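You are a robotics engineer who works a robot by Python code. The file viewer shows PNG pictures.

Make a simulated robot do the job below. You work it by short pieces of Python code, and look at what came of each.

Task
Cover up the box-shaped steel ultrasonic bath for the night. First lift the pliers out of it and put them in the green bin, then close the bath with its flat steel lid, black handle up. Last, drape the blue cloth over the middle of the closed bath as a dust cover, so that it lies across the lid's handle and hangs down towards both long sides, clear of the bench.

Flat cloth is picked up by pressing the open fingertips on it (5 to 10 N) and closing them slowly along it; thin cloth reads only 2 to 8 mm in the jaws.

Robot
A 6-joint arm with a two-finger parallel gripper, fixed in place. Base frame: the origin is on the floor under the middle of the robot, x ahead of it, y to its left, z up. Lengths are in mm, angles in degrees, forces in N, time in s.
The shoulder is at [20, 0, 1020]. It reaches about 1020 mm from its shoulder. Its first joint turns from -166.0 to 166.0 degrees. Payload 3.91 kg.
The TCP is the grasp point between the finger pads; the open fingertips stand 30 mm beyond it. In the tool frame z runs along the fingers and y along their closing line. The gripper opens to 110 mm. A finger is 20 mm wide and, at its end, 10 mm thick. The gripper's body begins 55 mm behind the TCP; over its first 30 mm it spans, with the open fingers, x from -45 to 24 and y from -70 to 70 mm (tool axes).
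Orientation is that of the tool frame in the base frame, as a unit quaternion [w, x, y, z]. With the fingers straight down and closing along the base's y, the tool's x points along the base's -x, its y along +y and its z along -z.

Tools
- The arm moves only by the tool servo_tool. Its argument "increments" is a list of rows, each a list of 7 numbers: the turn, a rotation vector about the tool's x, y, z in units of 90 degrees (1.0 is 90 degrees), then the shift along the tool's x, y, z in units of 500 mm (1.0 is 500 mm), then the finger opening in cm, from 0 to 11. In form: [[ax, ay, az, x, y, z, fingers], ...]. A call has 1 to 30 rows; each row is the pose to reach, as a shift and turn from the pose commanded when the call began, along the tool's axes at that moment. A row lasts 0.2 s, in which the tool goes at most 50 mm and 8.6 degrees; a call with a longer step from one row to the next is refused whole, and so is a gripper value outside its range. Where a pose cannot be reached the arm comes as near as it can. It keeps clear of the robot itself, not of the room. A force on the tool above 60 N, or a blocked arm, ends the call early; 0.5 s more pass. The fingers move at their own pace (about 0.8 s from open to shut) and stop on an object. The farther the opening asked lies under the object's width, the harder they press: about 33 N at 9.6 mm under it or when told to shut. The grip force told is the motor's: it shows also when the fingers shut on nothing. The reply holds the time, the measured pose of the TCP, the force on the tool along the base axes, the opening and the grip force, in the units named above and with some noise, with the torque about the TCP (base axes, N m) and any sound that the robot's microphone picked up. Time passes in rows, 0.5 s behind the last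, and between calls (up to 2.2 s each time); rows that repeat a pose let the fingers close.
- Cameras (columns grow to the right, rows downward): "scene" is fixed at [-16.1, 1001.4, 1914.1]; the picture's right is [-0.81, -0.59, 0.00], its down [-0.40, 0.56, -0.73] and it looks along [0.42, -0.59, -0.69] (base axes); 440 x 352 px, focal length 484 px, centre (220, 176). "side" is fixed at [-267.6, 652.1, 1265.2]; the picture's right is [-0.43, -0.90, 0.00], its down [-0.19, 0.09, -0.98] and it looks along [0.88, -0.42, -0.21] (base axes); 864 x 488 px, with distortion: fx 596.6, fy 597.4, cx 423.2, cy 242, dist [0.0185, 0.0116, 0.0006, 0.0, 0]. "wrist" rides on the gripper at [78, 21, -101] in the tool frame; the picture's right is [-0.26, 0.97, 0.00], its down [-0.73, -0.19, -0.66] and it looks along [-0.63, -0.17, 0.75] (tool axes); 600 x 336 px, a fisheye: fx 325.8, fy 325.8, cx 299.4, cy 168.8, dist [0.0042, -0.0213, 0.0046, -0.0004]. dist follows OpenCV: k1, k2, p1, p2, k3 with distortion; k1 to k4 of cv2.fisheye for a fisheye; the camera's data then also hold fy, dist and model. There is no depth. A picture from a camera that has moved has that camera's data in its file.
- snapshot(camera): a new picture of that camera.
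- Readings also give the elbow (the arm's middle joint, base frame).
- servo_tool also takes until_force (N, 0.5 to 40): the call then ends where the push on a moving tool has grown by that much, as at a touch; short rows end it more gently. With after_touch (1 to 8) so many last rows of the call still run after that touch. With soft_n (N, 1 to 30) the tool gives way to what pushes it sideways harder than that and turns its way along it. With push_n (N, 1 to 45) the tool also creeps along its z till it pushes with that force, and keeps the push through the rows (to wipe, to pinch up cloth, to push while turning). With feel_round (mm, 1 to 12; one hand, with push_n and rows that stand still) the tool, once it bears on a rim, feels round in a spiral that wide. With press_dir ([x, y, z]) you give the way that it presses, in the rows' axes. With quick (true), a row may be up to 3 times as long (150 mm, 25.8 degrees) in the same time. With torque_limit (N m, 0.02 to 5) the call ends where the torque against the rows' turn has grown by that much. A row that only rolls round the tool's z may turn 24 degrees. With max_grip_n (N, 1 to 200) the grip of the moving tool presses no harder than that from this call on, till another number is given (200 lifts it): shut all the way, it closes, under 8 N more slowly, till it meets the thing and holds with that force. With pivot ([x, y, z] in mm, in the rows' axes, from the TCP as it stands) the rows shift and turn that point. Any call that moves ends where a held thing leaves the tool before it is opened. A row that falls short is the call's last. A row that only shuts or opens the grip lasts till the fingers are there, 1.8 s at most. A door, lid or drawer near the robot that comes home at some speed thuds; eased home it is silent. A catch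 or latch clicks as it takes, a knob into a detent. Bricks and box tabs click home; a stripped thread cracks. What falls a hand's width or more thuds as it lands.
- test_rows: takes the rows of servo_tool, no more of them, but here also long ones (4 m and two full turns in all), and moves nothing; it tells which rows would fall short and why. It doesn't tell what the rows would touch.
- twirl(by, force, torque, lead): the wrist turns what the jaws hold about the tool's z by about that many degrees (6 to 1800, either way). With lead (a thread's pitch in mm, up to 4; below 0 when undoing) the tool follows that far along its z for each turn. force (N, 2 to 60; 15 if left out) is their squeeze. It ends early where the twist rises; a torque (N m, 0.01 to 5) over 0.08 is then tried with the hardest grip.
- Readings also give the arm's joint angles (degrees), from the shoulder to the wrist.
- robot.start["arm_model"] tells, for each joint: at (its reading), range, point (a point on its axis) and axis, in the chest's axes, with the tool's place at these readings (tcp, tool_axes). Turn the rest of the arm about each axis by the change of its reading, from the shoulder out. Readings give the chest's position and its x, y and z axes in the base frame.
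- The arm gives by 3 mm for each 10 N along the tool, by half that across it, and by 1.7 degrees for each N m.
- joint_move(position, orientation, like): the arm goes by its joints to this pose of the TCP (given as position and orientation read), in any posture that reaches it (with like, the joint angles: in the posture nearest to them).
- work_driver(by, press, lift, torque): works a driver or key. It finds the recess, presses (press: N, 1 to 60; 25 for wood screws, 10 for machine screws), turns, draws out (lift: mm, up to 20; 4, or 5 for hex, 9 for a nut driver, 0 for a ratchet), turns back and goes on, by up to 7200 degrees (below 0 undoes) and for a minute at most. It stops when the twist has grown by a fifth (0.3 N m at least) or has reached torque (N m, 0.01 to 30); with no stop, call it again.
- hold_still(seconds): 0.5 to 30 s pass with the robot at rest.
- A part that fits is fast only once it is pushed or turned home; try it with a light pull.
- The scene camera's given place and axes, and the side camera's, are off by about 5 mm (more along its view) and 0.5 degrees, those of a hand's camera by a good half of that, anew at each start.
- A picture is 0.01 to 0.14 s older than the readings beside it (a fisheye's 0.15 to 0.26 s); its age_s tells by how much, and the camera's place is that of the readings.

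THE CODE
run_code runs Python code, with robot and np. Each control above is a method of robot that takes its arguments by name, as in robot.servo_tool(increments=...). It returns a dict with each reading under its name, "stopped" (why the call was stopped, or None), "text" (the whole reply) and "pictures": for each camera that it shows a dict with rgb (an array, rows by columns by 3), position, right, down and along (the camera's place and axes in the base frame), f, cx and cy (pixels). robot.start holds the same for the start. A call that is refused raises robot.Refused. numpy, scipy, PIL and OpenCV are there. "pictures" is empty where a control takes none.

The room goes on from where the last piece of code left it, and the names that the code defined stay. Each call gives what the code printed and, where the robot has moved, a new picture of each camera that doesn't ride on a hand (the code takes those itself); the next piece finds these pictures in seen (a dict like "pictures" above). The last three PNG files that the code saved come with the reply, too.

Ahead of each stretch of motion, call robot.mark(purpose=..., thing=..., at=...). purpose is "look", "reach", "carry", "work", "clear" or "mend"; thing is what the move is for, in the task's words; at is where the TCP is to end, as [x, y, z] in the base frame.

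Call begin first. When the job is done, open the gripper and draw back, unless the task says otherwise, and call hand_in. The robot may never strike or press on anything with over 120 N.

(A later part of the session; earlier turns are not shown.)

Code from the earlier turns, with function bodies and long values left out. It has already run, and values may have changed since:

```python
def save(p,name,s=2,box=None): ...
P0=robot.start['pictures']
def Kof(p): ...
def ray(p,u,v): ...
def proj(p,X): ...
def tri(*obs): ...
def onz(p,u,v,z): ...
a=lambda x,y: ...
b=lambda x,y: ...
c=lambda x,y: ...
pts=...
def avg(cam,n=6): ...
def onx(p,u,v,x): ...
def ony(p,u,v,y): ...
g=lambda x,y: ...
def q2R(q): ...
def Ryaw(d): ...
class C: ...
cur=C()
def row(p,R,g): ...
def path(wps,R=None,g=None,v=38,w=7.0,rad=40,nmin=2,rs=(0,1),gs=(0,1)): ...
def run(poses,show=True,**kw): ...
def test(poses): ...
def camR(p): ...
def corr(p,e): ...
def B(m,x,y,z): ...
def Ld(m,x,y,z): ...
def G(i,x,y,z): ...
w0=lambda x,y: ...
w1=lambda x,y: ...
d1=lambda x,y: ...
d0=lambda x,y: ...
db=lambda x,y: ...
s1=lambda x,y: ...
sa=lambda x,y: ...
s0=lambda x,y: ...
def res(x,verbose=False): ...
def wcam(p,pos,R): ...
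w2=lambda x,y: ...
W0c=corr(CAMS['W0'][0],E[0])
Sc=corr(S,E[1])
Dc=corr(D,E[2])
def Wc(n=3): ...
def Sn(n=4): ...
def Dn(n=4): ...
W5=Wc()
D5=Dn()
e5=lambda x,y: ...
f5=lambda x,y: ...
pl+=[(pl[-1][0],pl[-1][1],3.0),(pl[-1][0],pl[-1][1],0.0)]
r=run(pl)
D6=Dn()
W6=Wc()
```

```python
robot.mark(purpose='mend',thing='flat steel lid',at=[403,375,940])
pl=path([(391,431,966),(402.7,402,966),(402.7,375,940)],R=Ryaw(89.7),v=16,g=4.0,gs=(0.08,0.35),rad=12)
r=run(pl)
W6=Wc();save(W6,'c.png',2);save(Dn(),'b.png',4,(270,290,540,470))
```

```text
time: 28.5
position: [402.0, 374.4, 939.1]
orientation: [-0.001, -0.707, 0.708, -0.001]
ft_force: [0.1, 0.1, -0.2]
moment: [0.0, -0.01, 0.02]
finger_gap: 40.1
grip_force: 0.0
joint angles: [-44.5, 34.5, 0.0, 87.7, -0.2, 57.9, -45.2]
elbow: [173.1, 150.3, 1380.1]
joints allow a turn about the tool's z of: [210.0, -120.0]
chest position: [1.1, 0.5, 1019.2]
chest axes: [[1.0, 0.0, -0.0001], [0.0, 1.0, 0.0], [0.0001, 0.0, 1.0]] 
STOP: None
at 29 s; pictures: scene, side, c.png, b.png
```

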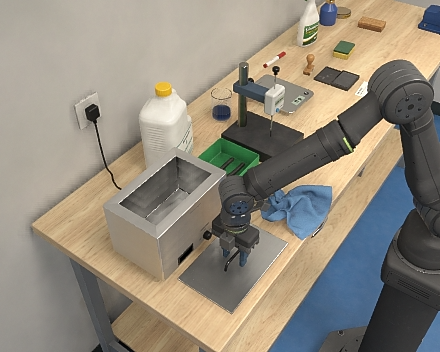

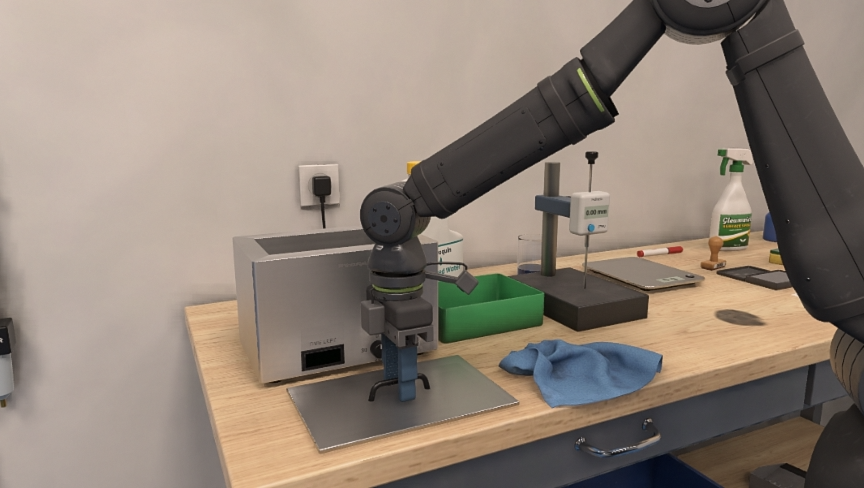

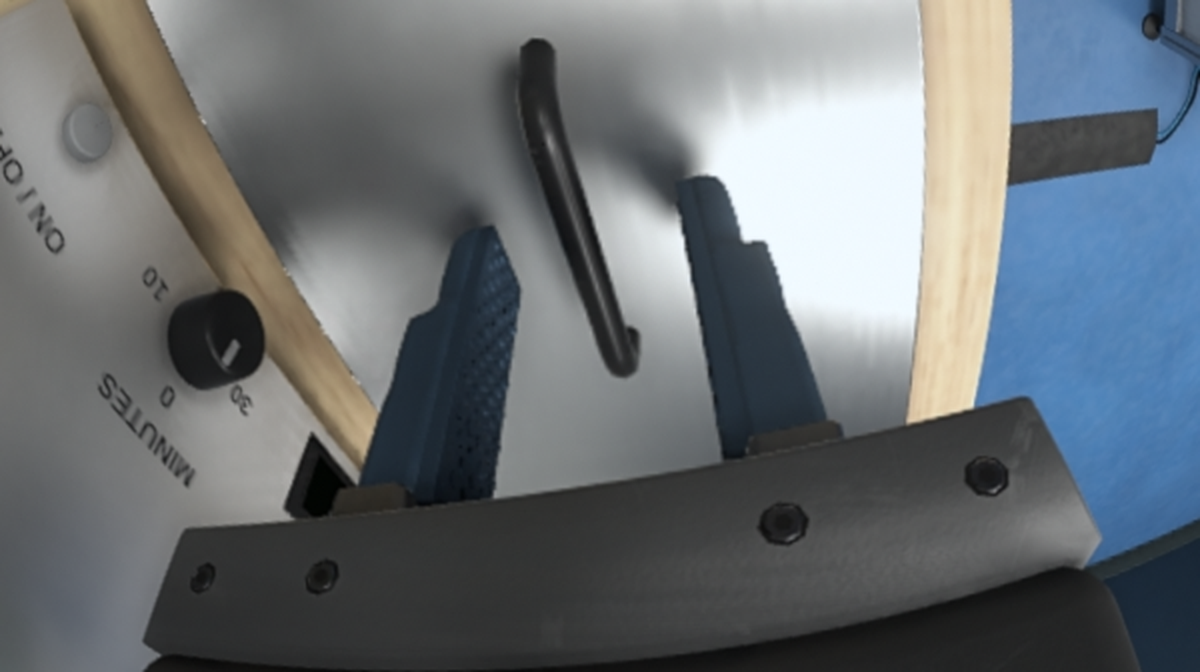

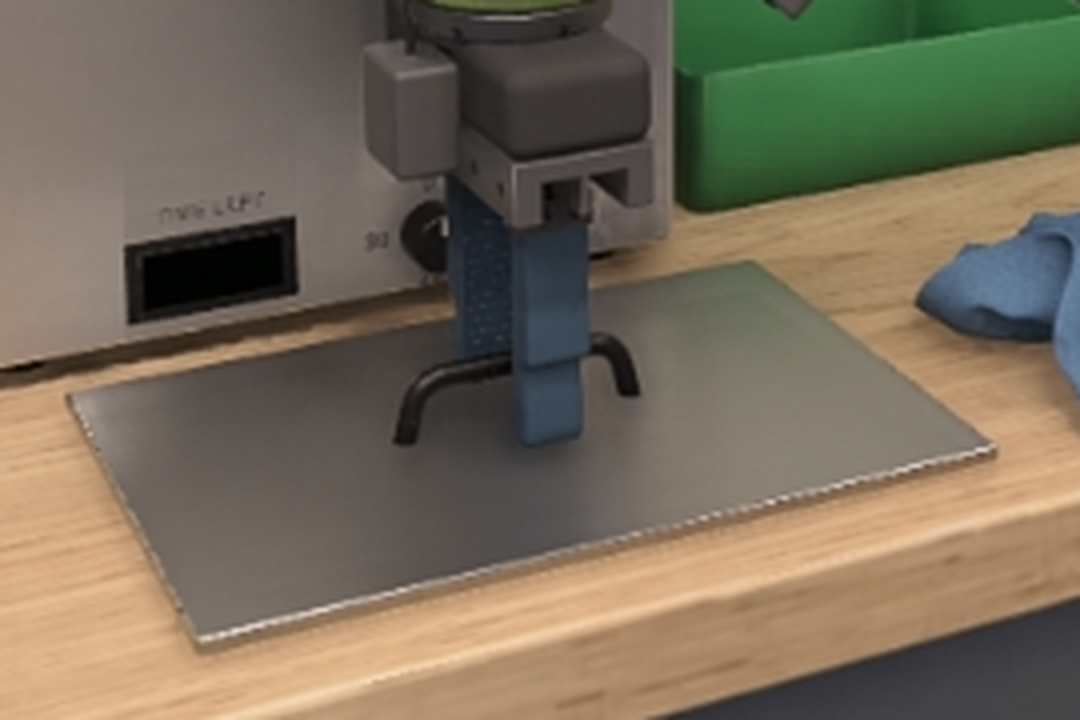

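```python
robot.mark(purpose='reach',thing='flat steel lid',at=[403,375,940])
r=run([(cur.p,cur.R,0.0)]);rg=r
W6=Wc();save(W6,'c.png',2)
```

```text
time: 29.5
position: [401.9, 374.4, 939.2]
orientation: [0.0, -0.706, 0.708, -0.001]
ft_force: [-0.8, -0.2, 0.2]
mean force: [0.01, -0.21, -0.01]
moment: [-0.02, -0.02, -0.03]
finger_gap: 7.1
grip_force: 32.9
joint angles: [-44.5, 34.5, 0.0, 87.7, -0.2, 57.9, -45.2]
elbow: [173.1, 150.3, 1380.1]
joints allow a turn about the tool's z of: [210.0, -120.0]
chest position: [1.0, 0.5, 1019.2]
chest axes: [[1.0, 0.0, 0.0], [0.0, 1.0, 0.0], [0.0, 0.0, 1.0]] 
STOP: None
at 30 s; pictures: scene, side, c.png
```

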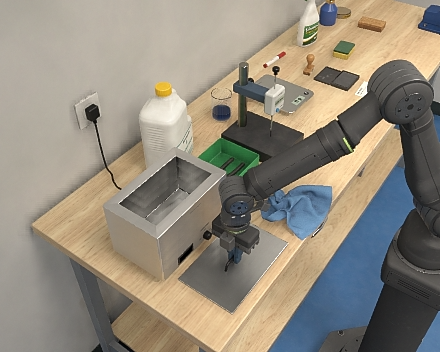

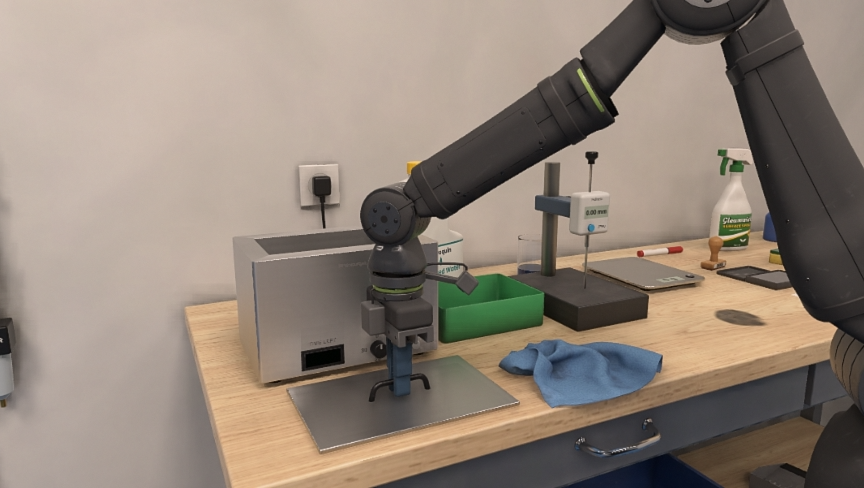

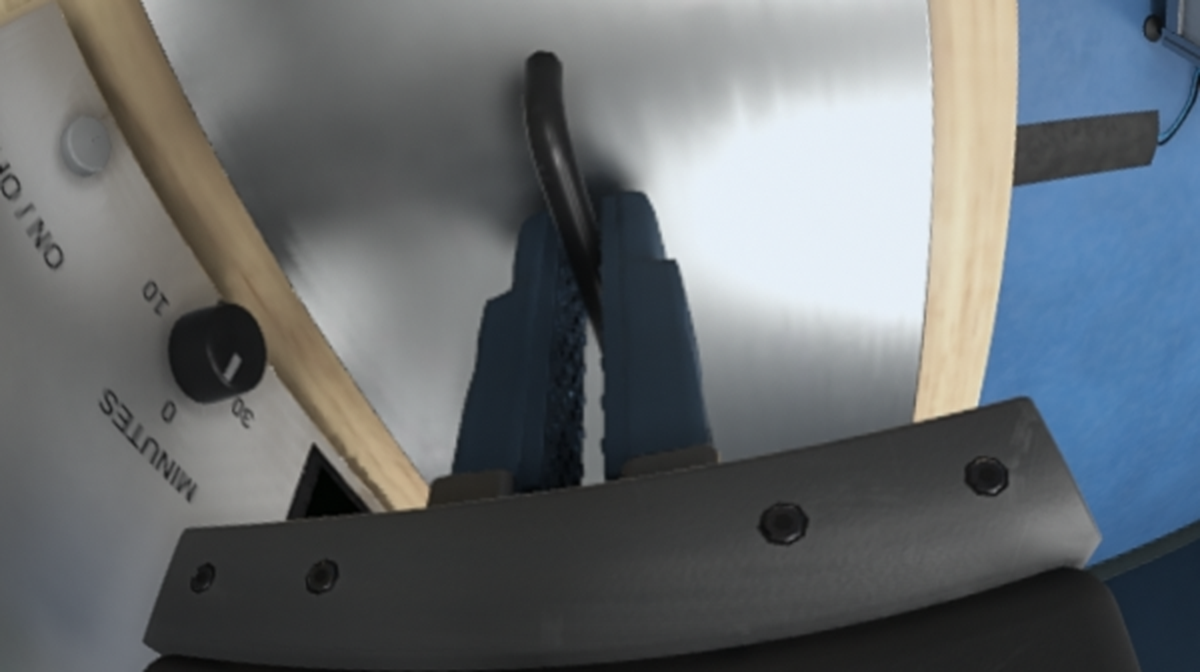

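```python
robot.mark(purpose='carry',thing='flat steel lid',at=[591,400,1116])
pl=path([(392,375,953),(390,378,1150),(590.5,400,1150),(590.5,400,1128)],R=Ryaw(90),v=24,rad=35)
print(len(pl))
r=run(pl)
W7=Wc();D7=Dn();S7=Sn()
save(W7,'c.png',2);save(D7,'b.png',6,(220,170,460,290));save(S7,'a.png',8,(95,120,240,260))
```

```text
20
time: 33.9
position: [591.3, 399.1, 1128.6]
orientation: [-0.001, -0.706, 0.708, -0.003]
ft_force: [0.6, 0.3, -1.2]
moment: [-0.02, -0.02, -0.01]
finger_gap: 7.5
grip_force: 33.4
joint angles: [-35.0, 48.8, 0.0, 34.8, -0.2, 96.4, -54.9]
elbow: [262.9, 171.3, 1318.3]
joints allow a turn about the tool's z of: [220.0, -110.0]
chest position: [1.0, 0.5, 1019.2]
chest axes: [[1.0, 0.0, 0.0], [0.0, 1.0, 0.0], [0.0, 0.0, 1.0]] 
STOP: None
at 34 s; pictures: scene, side, c.png, b.png, a.png
```

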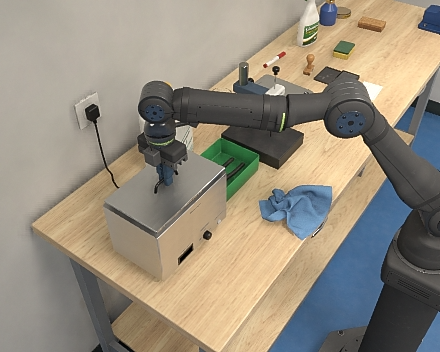

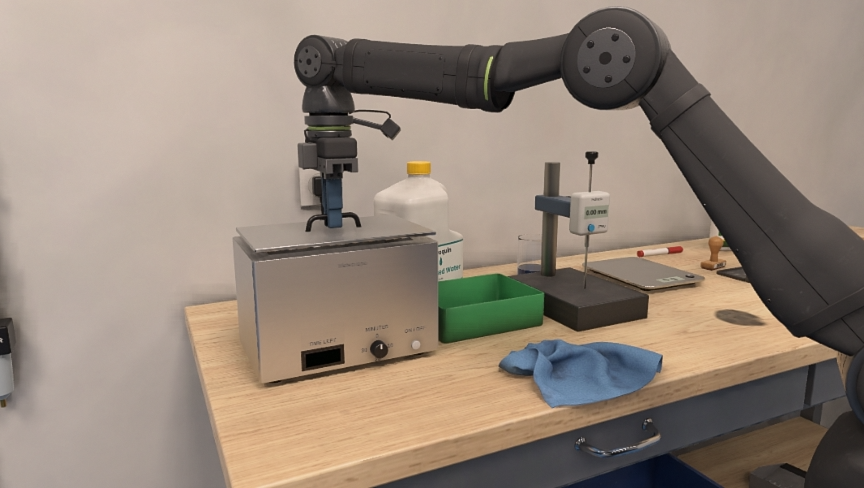

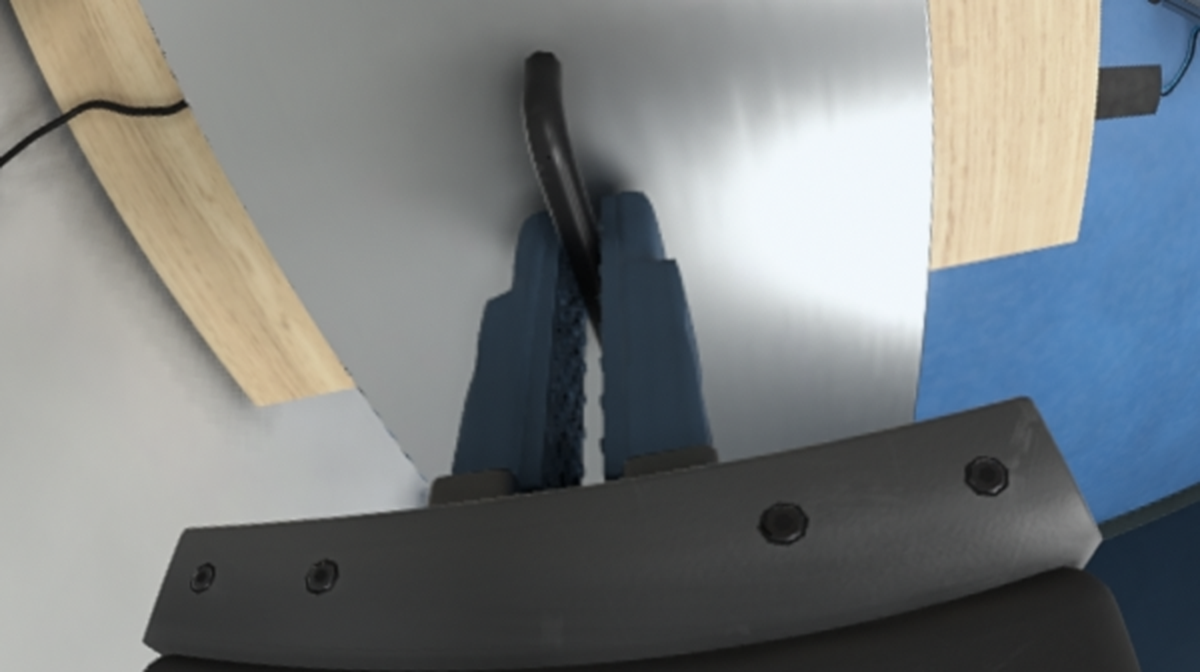

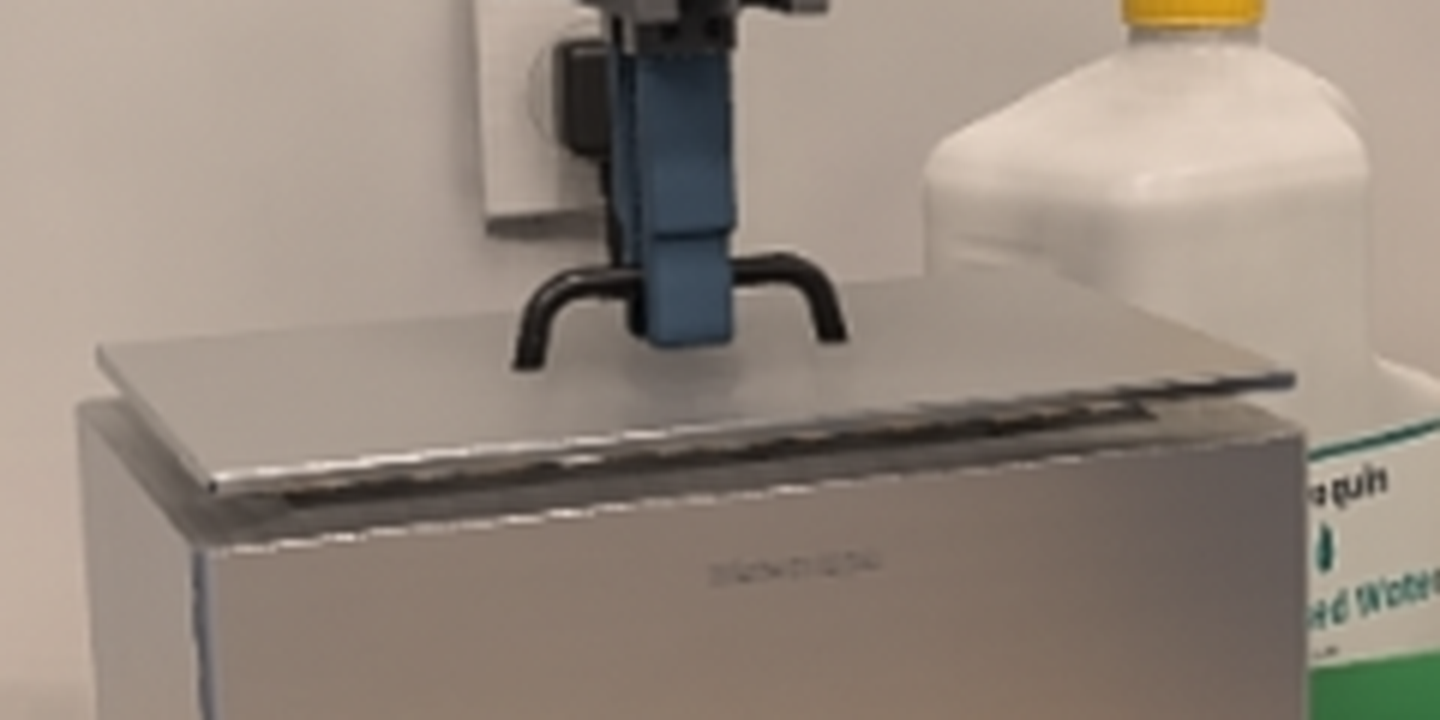

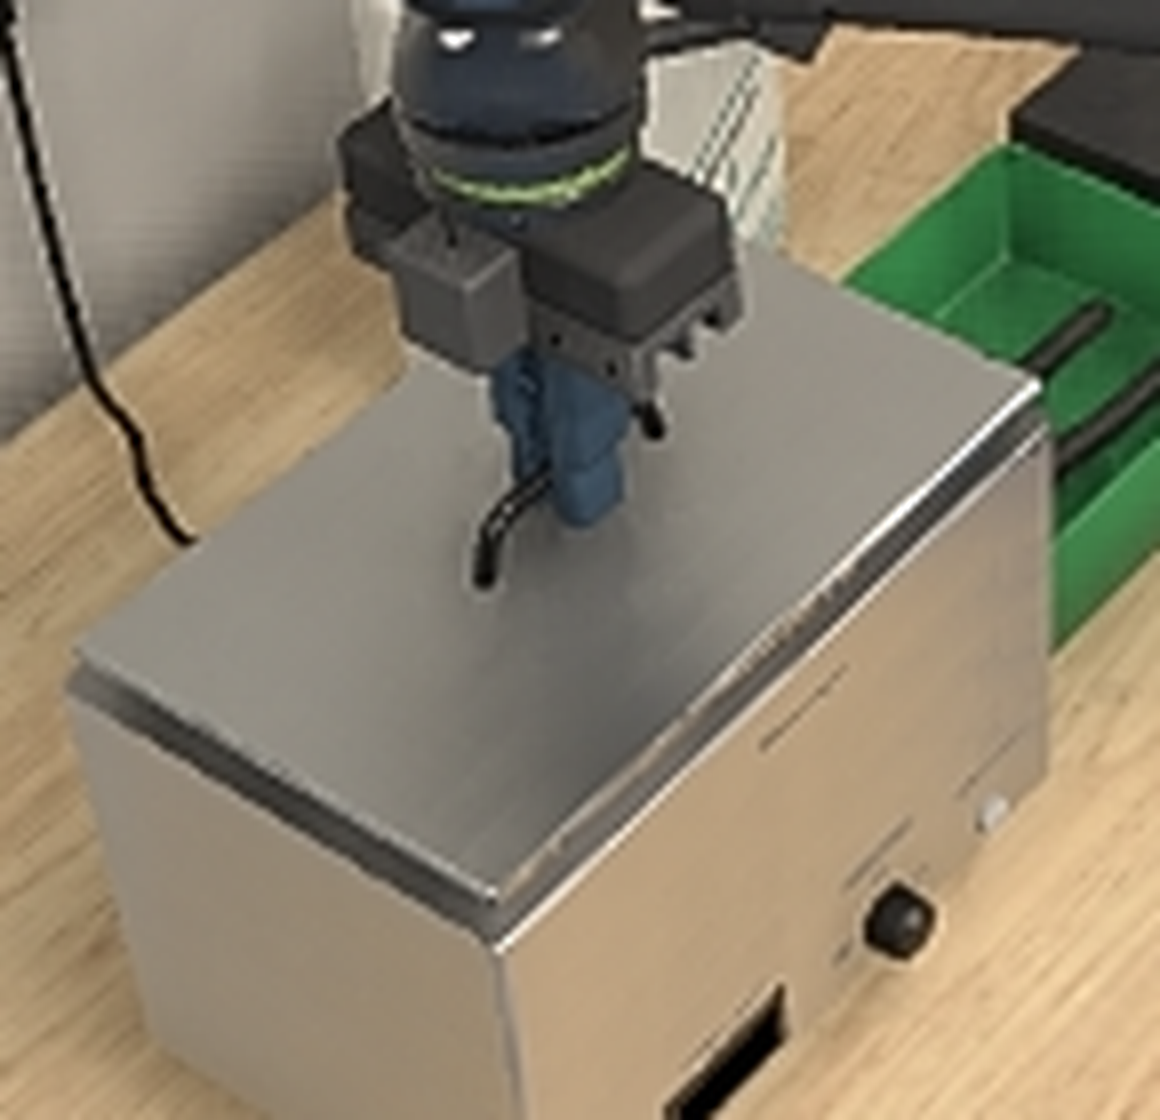

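```python
e7=lambda x,y:(D7,220+x/6-.5,170+y/6-.5); f7=lambda x,y:(S7,95+x/8-.5,120+y/8-.5)
Lc=[tri(e7(97,345),f7(76,651)),tri(e7(213,477),f7(493,893)),tri(e7(1296,371),f7(1042,381))]
Bc=[tri(e7(74,402),f7(58,682)),tri(e7(203,552),f7(499,953)),tri(e7(1309,432),f7(1056,418))]
print(Lc,Bc,sep='\n')
dl=(Bc[0][0]+Bc[2][0])/2-(Lc[0][0]+Lc[2][0])/2;print(dl)
if np.abs(dl[:2]).max()<4:
    tgt=cur.p+[dl[0]*.7,dl[1]*.7,0]
    robot.mark(purpose='carry',thing='flat steel lid',at=[float(tgt[0]),float(tgt[1]),1115])
    r=run([(np.array([tgt[0],tgt[1],z]),cur.R,0) for z in (1124,1120,1118,1116,1114,1112,1110)],until_force=3)
```

```text
[(array([ 672.1,  530.5, 1091.5]), [1.2, 1.2]), (array([ 509.7,  529. , 1091.3]), [0.1, 0.1]), (array([ 509.1,  268.6, 1091.5]), [0.1, 0.1])]
[(array([ 679.4,  535.3, 1076.3]), [0.1, 0.1]), (array([ 504. ,  534.1, 1075.9]), [1.1, 1.1]), (array([ 504.5,  267.2, 1076.9]), [0.1, 0.1])]
[  1.35   1.7  -14.9 ]
time: 35.3
position: [592.4, 400.5, 1119.8]
orientation: [-0.001, -0.706, 0.708, -0.003]
ft_force: [0.7, -0.7, -0.1]
moment: [-0.16, -0.01, 0.06]
finger_gap: 7.5
grip_force: 33.1
joint angles: [-35.1, 49.0, 0.0, 35.7, -0.2, 95.3, -54.8]
elbow: [261.5, 171.9, 1319.1]
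joints allow a turn about the tool's z of: [220.0, -110.0]
chest position: [1.0, 0.5, 1019.2]
chest axes: [[1.0, 0.0, 0.0], [0.0, 1.0, 0.0], [0.0, 0.0, 1.0]]
stopped in row 5: the force on the tool changed by as much as was asked; the commanded pose now lies on the row's line, as far along as the tool got 
STOP: stopped in row 5: the force on the tool changed by as much as was asked; the commanded pose now lies on the row's line, as far along as the tool got
at 35 s; pictures: scene, side
```

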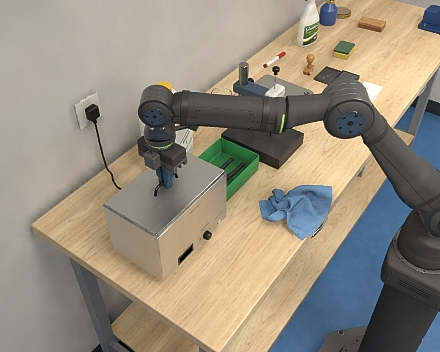

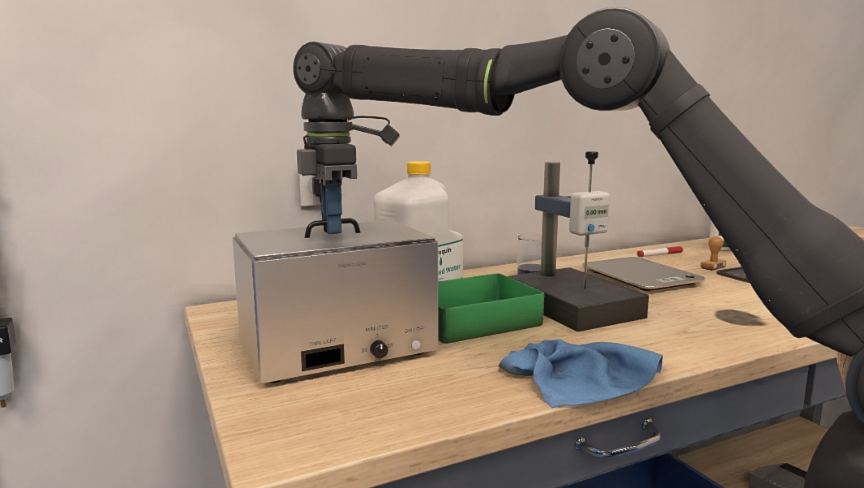

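```python
D8=Dn(8);S8=Sn(8)
save(D8,'b.png',8,(490,325,675,420));save(S8,'a.png',14,(252,175,340,248))
k0=lambda x,y:(W0c,130+x/7-.5,30+y/7-.5)
for k in ['cloth near','cloth right','cloth left']:
    ob=[({id(P0['scene']):Sc,id(P0['side']):Dc}.get(id(p),W0c),u,v) for p,u,v in pts[k]]
    print(k,tri(*ob))
for n,(x,y,z) in dict(A=(903,125,902),C=(918,812,902),Cy=(1072,600,915),Cm=(835,775,902),D=(690,838,915),B=(100,518,921),AB1=(660,145,902),AB2=(420,230,902),AB3=(215,360,910),AC1=(935,350,905),AC2=(860,540,930)).items(): print(n,onz(*k0(x,y),z))
```

```text
cloth near (array([295. , 212.2, 899.3]), [1.4, 1.7, 1.4])
cloth right (array([315.3,   4.4, 923.5]), [1.5, 0.9, 1.8])
cloth left (array([467.1, 158.8, 899.9]), [0.8, 0.6, 0.5])
A [292.5 213.7 902. ]
C [465.9 158.7 902. ]
Cy [408.6 217.1 915. ]
Cm [449.4 142.3 902. ]
D [449.2 104.7 915. ]
B [315.7   3.5 921. ]
AB1 [281.  162.4 902. ]
AB2 [282.  103.1 902. ]
AB3 [292.3  45.7 910. ]
AC1 [343.9 204.5 905. ]
AC2 [372.5 180.1 930. ]
at 35 s; pictures: b.png, a.png
```

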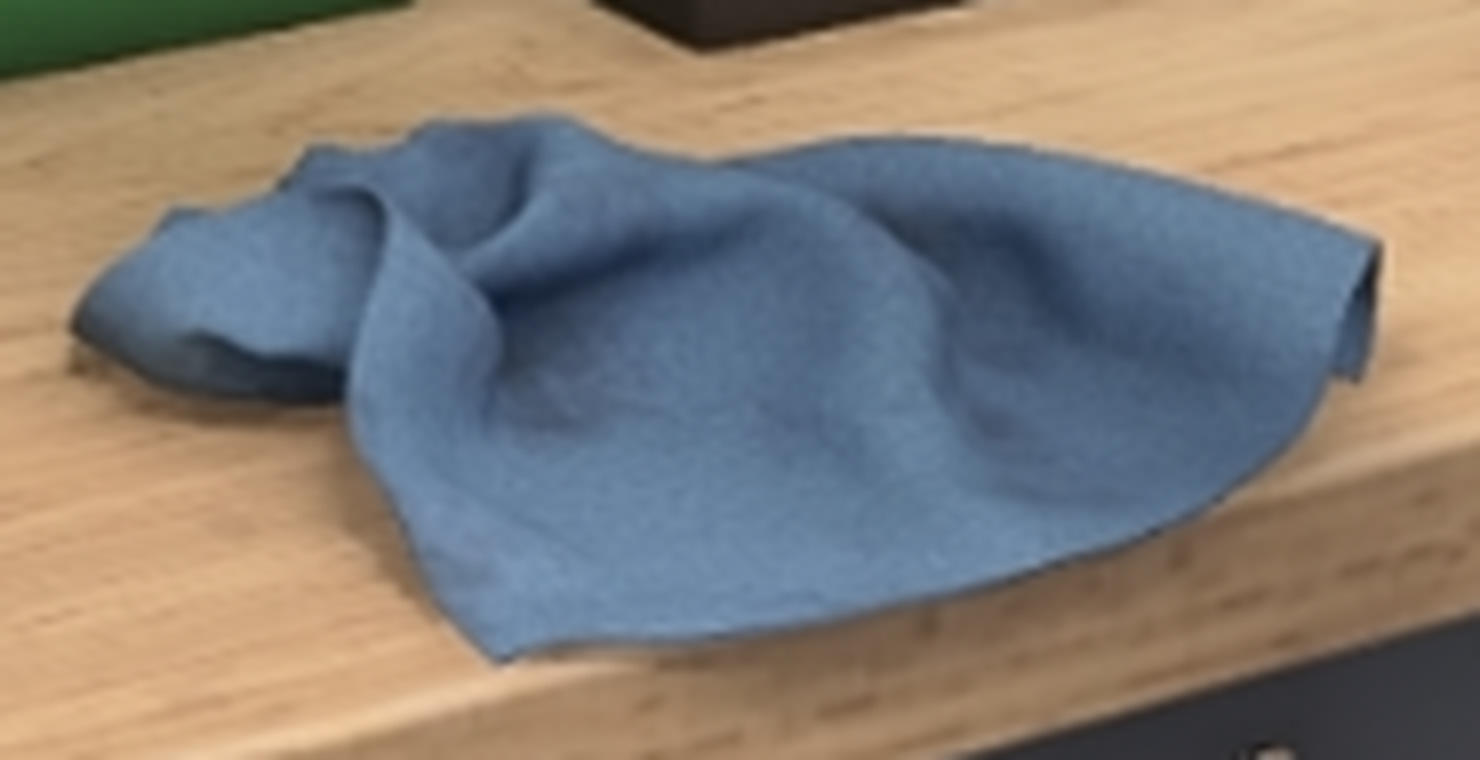

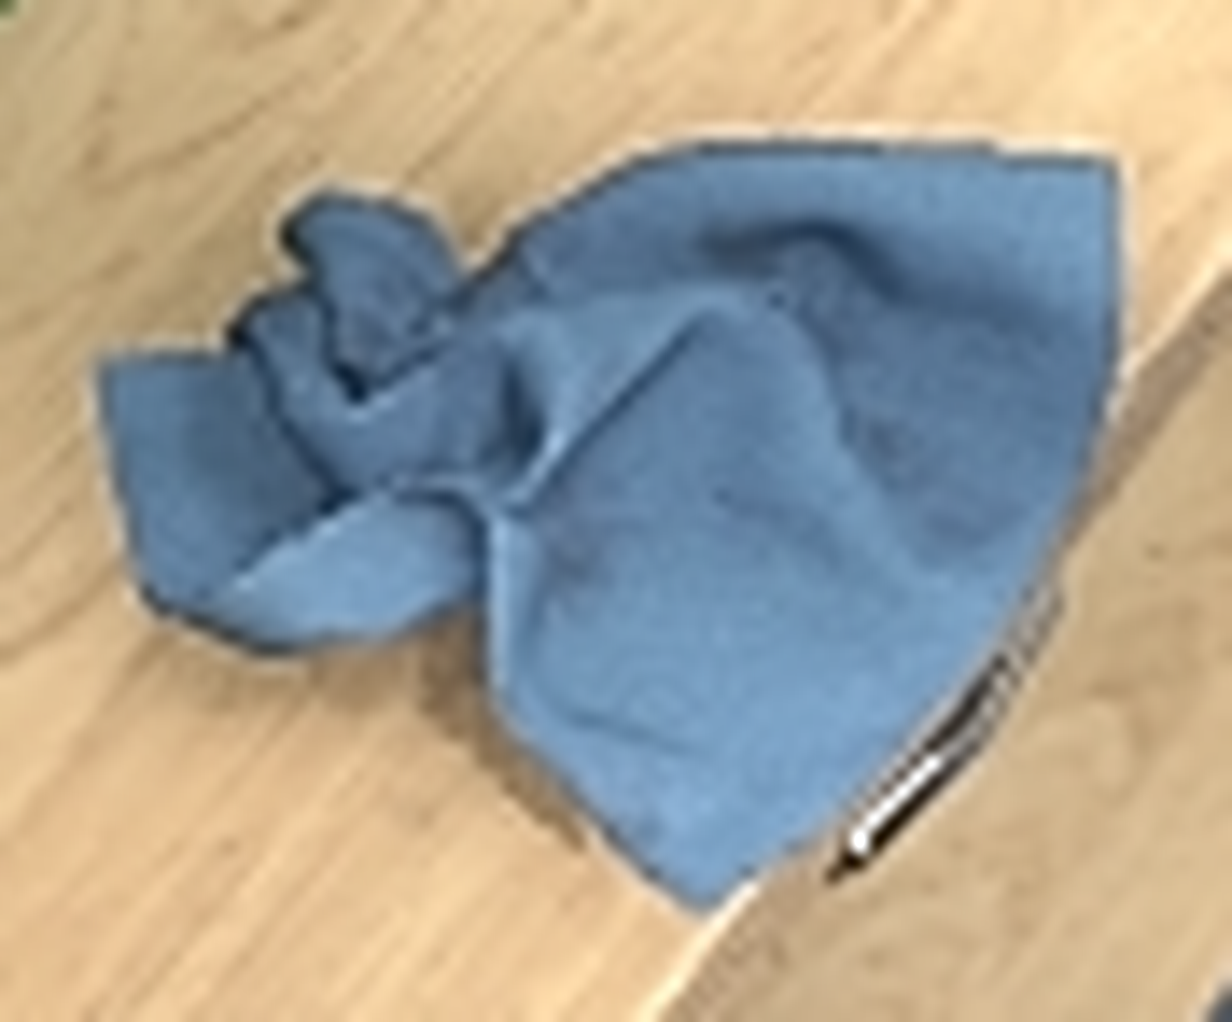

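```python
cur.p=np.array([tgt[0],tgt[1],1119.0]);cur.R=Ryaw(90)
robot.mark(purpose='clear',thing='flat steel lid',at=[591,401,1165])
run([(cur.p,cur.R,5.4)],show=False)
pl=path([(591,401,1170),(430,250,1160),(320,173,1060),(320,173,965)],R=Ryaw(33),v=36,rad=40,rs=(0.15,0.85))
robot.mark(purpose='reach',thing='blue cloth',at=[320,173,932])
r=run(pl)
W9=Wc();D9=Dn();S9=Sn()
save(W9,'c.png',2);save(D9,'b.png',3,(220,170,700,440));save(S9,'a.png',8,(95,120,240,260))
```

```text
time: 40.1
position: [319.7, 173.2, 965.5]
orientation: [0.002, -0.285, 0.959, 0.0]
ft_force: [-0.6, -0.6, 0.7]
moment: [0.03, -0.03, 0.02]
finger_gap: 53.7
grip_force: 0.0
joint angles: [-30.0, 10.6, 0.0, 117.1, -0.2, 52.2, -2.9]
elbow: [60.0, 22.4, 1434.6]
joints allow a turn about the tool's z of: [170.0, -170.0]
chest position: [1.0, 0.5, 1019.2]
chest axes: [[1.0, 0.0, 0.0], [0.0, 1.0, 0.0], [0.0, 0.0, 1.0]] 
STOP: None
at 40 s; pictures: scene, side, c.png, b.png, a.png
```

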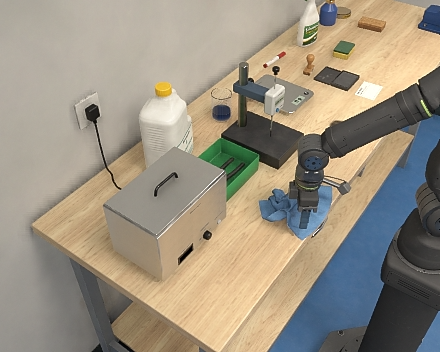

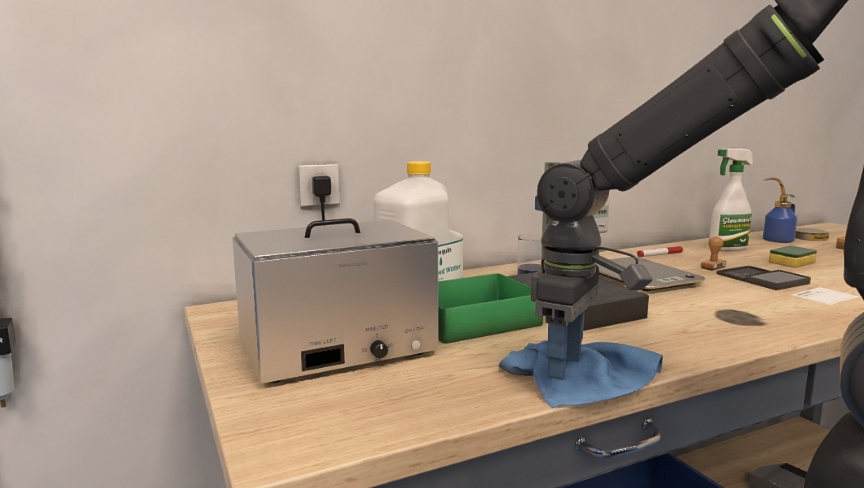

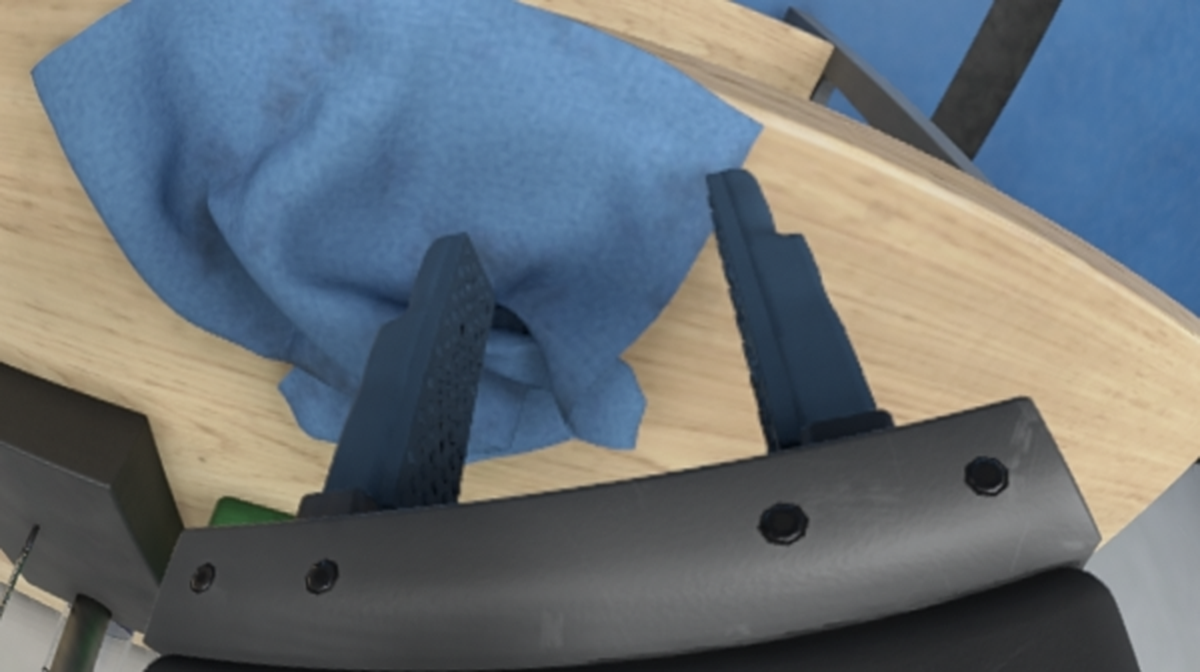

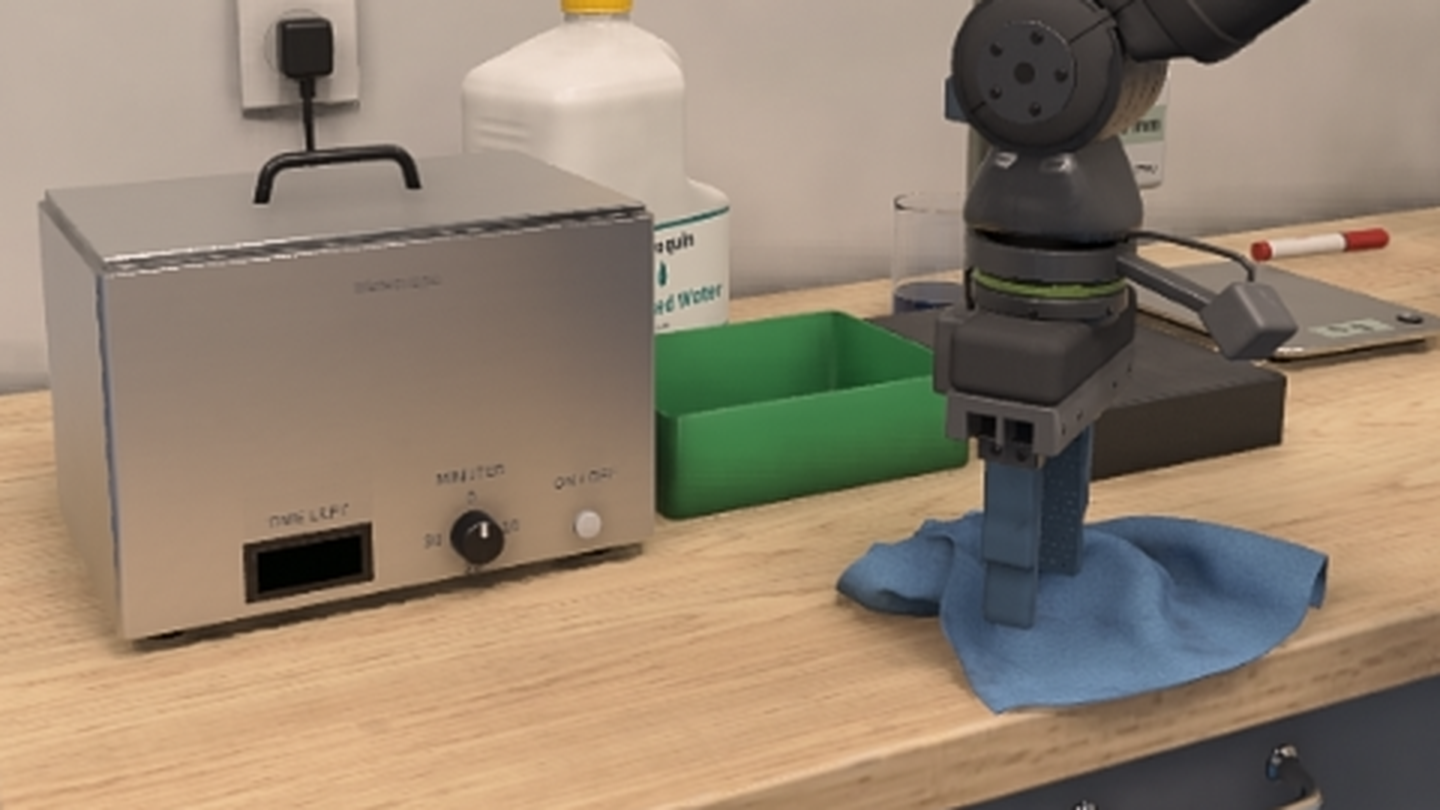

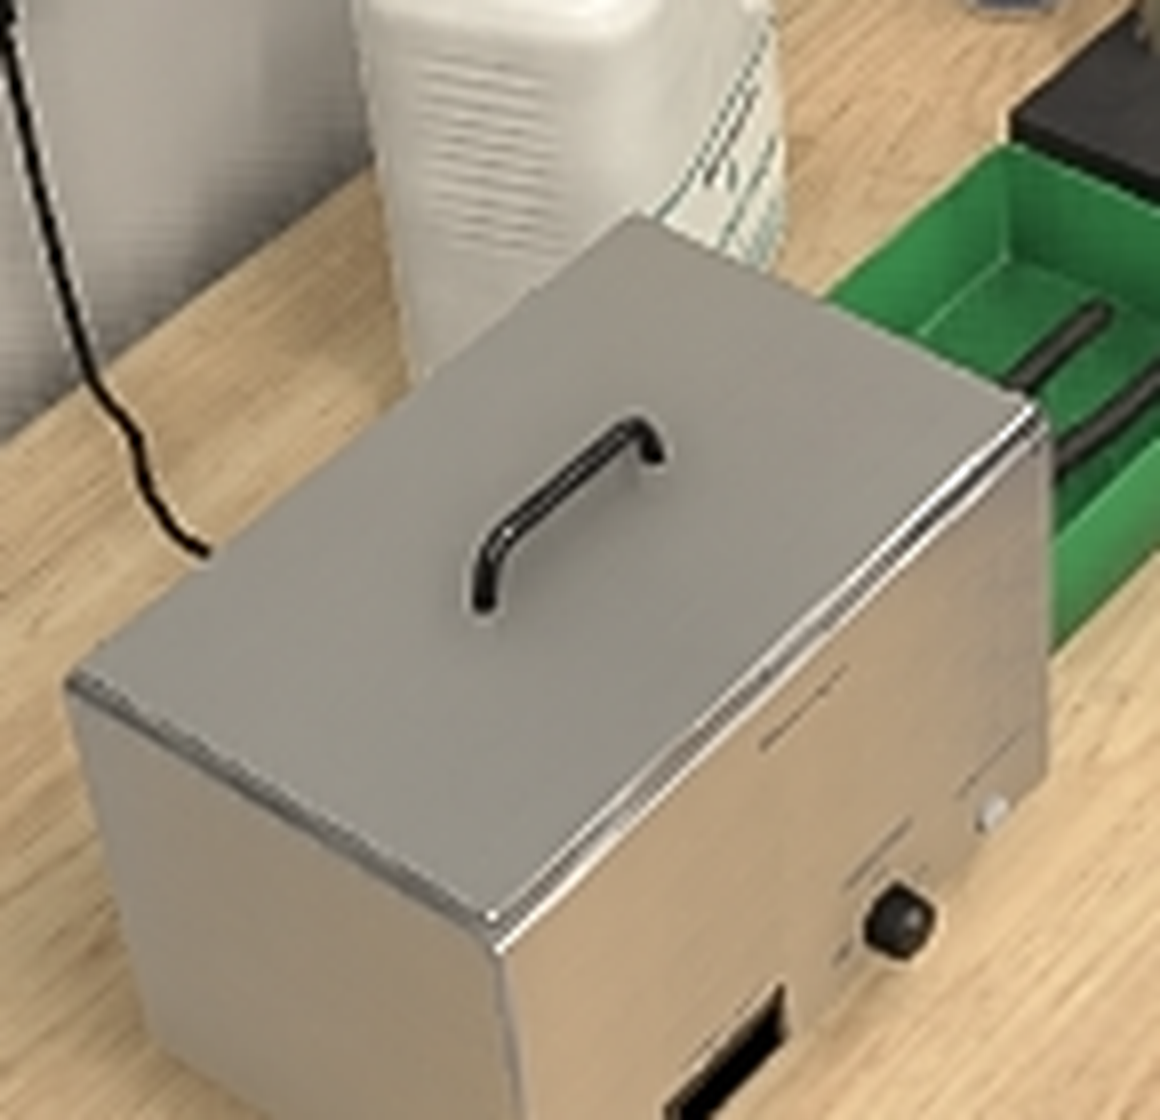

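```python
print('A',onz(W9,763/2-.5,127/2-.5,902),onz(W9,690/2,75/2,902),onz(W9,690/2,270/2,903))
robot.mark(purpose='reach',thing='blue cloth',at=[320,173,931])
pl=[(np.array([320,173,z]),Ryaw(33),5.4) for z in (960,955,950,945,940,937,934,932,930,928,926)]
r=run(pl,until_force=5)
W9=Wc();save(W9,'c.png',2)
```

```text
A [292.1 210.7 902. ] [285.8 187.4 902. ] [341.2 210.1 903. ]
time: 42.8
position: [321.6, 173.7, 932.1]
orientation: [0.002, -0.285, 0.959, 0.0]
ft_force: [-0.6, -0.9, 0.4]
moment: [0.05, 0.03, -0.01]
finger_gap: 53.4
grip_force: 0.0
joint angles: [-29.9, 14.6, 0.0, 118.9, -0.1, 46.3, -3.1]
elbow: [88.4, 35.9, 1435.7]
joints allow a turn about the tool's z of: [170.0, -170.0]
chest position: [1.0, 0.5, 1019.2]
chest axes: [[1.0, 0.0, 0.0], [0.0, 1.0, 0.0], [0.0, 0.0, 1.0]]
stopped in row 11: the force on the tool changed by as much as was asked; the commanded pose now lies on the row's line, as far along as the tool got 
STOP: stopped in row 11: the force on the tool changed by as much as was asked; the commanded pose now lies on the row's line, as far along as the tool got
at 43 s; pictures: scene, side, c.png
```

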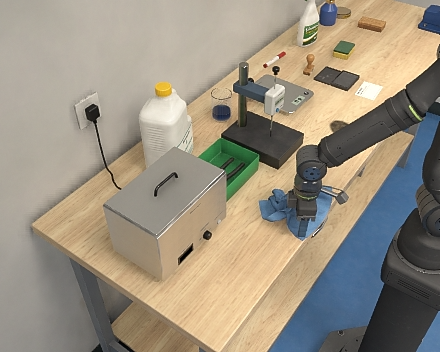

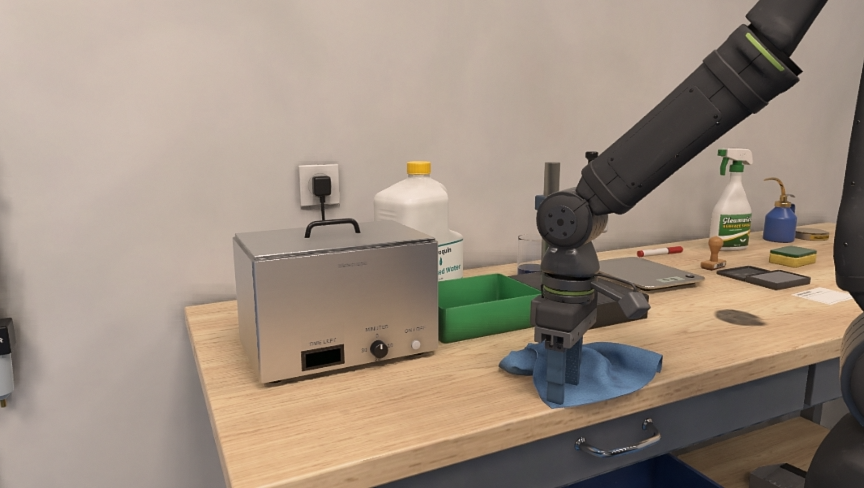

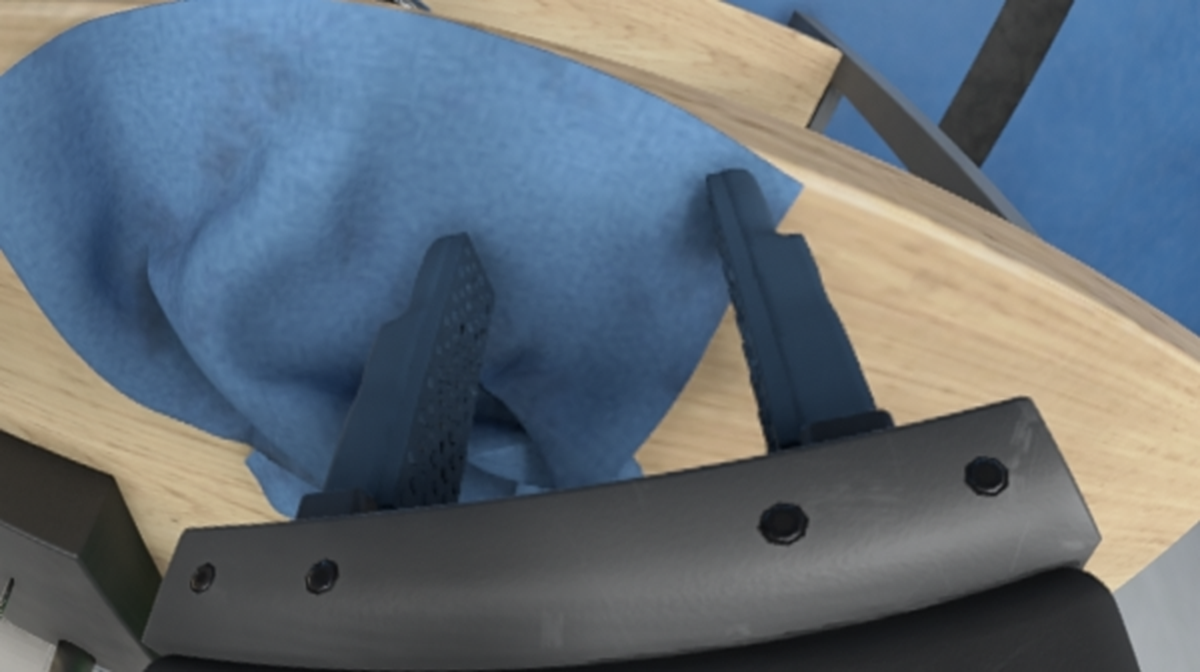

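```python
robot.mark(purpose='work',thing='blue cloth',at=[321,173,931])
gs=[5.4]*4+list(np.linspace(5.0,0,11))+[0]
r=run([(cur.p,cur.R,float(g_)) for g_ in gs],push_n=7)
W9=Wc();save(W9,'c.png',2);save(Dn(),'b.png',7,(490,315,675,420))
```

```text
time: 48.6
position: [321.5, 173.9, 931.7]
orientation: [0.0, -0.282, 0.959, 0.001]
ft_force: [-1.3, 1.7, 8.0]
mean force: [-0.38, 0.04, 6.77]
moment: [0.08, 0.1, -0.01]
finger_gap: 2.8
grip_force: 32.8
joint angles: [-29.9, 14.8, 0.0, 118.8, 0.2, 46.4, -3.1]
elbow: [86.1, 40.8, 1436.4]
joints allow a turn about the tool's z of: [170.0, -170.0]
chest position: [0.8, 0.5, 1019.2]
chest axes: [[1.0, 0.0, 0.0002], [0.0, 1.0, 0.0], [-0.0002, 0.0, 1.0]] 
STOP: None
at 49 s; pictures: scene, side, c.png, b.png
```

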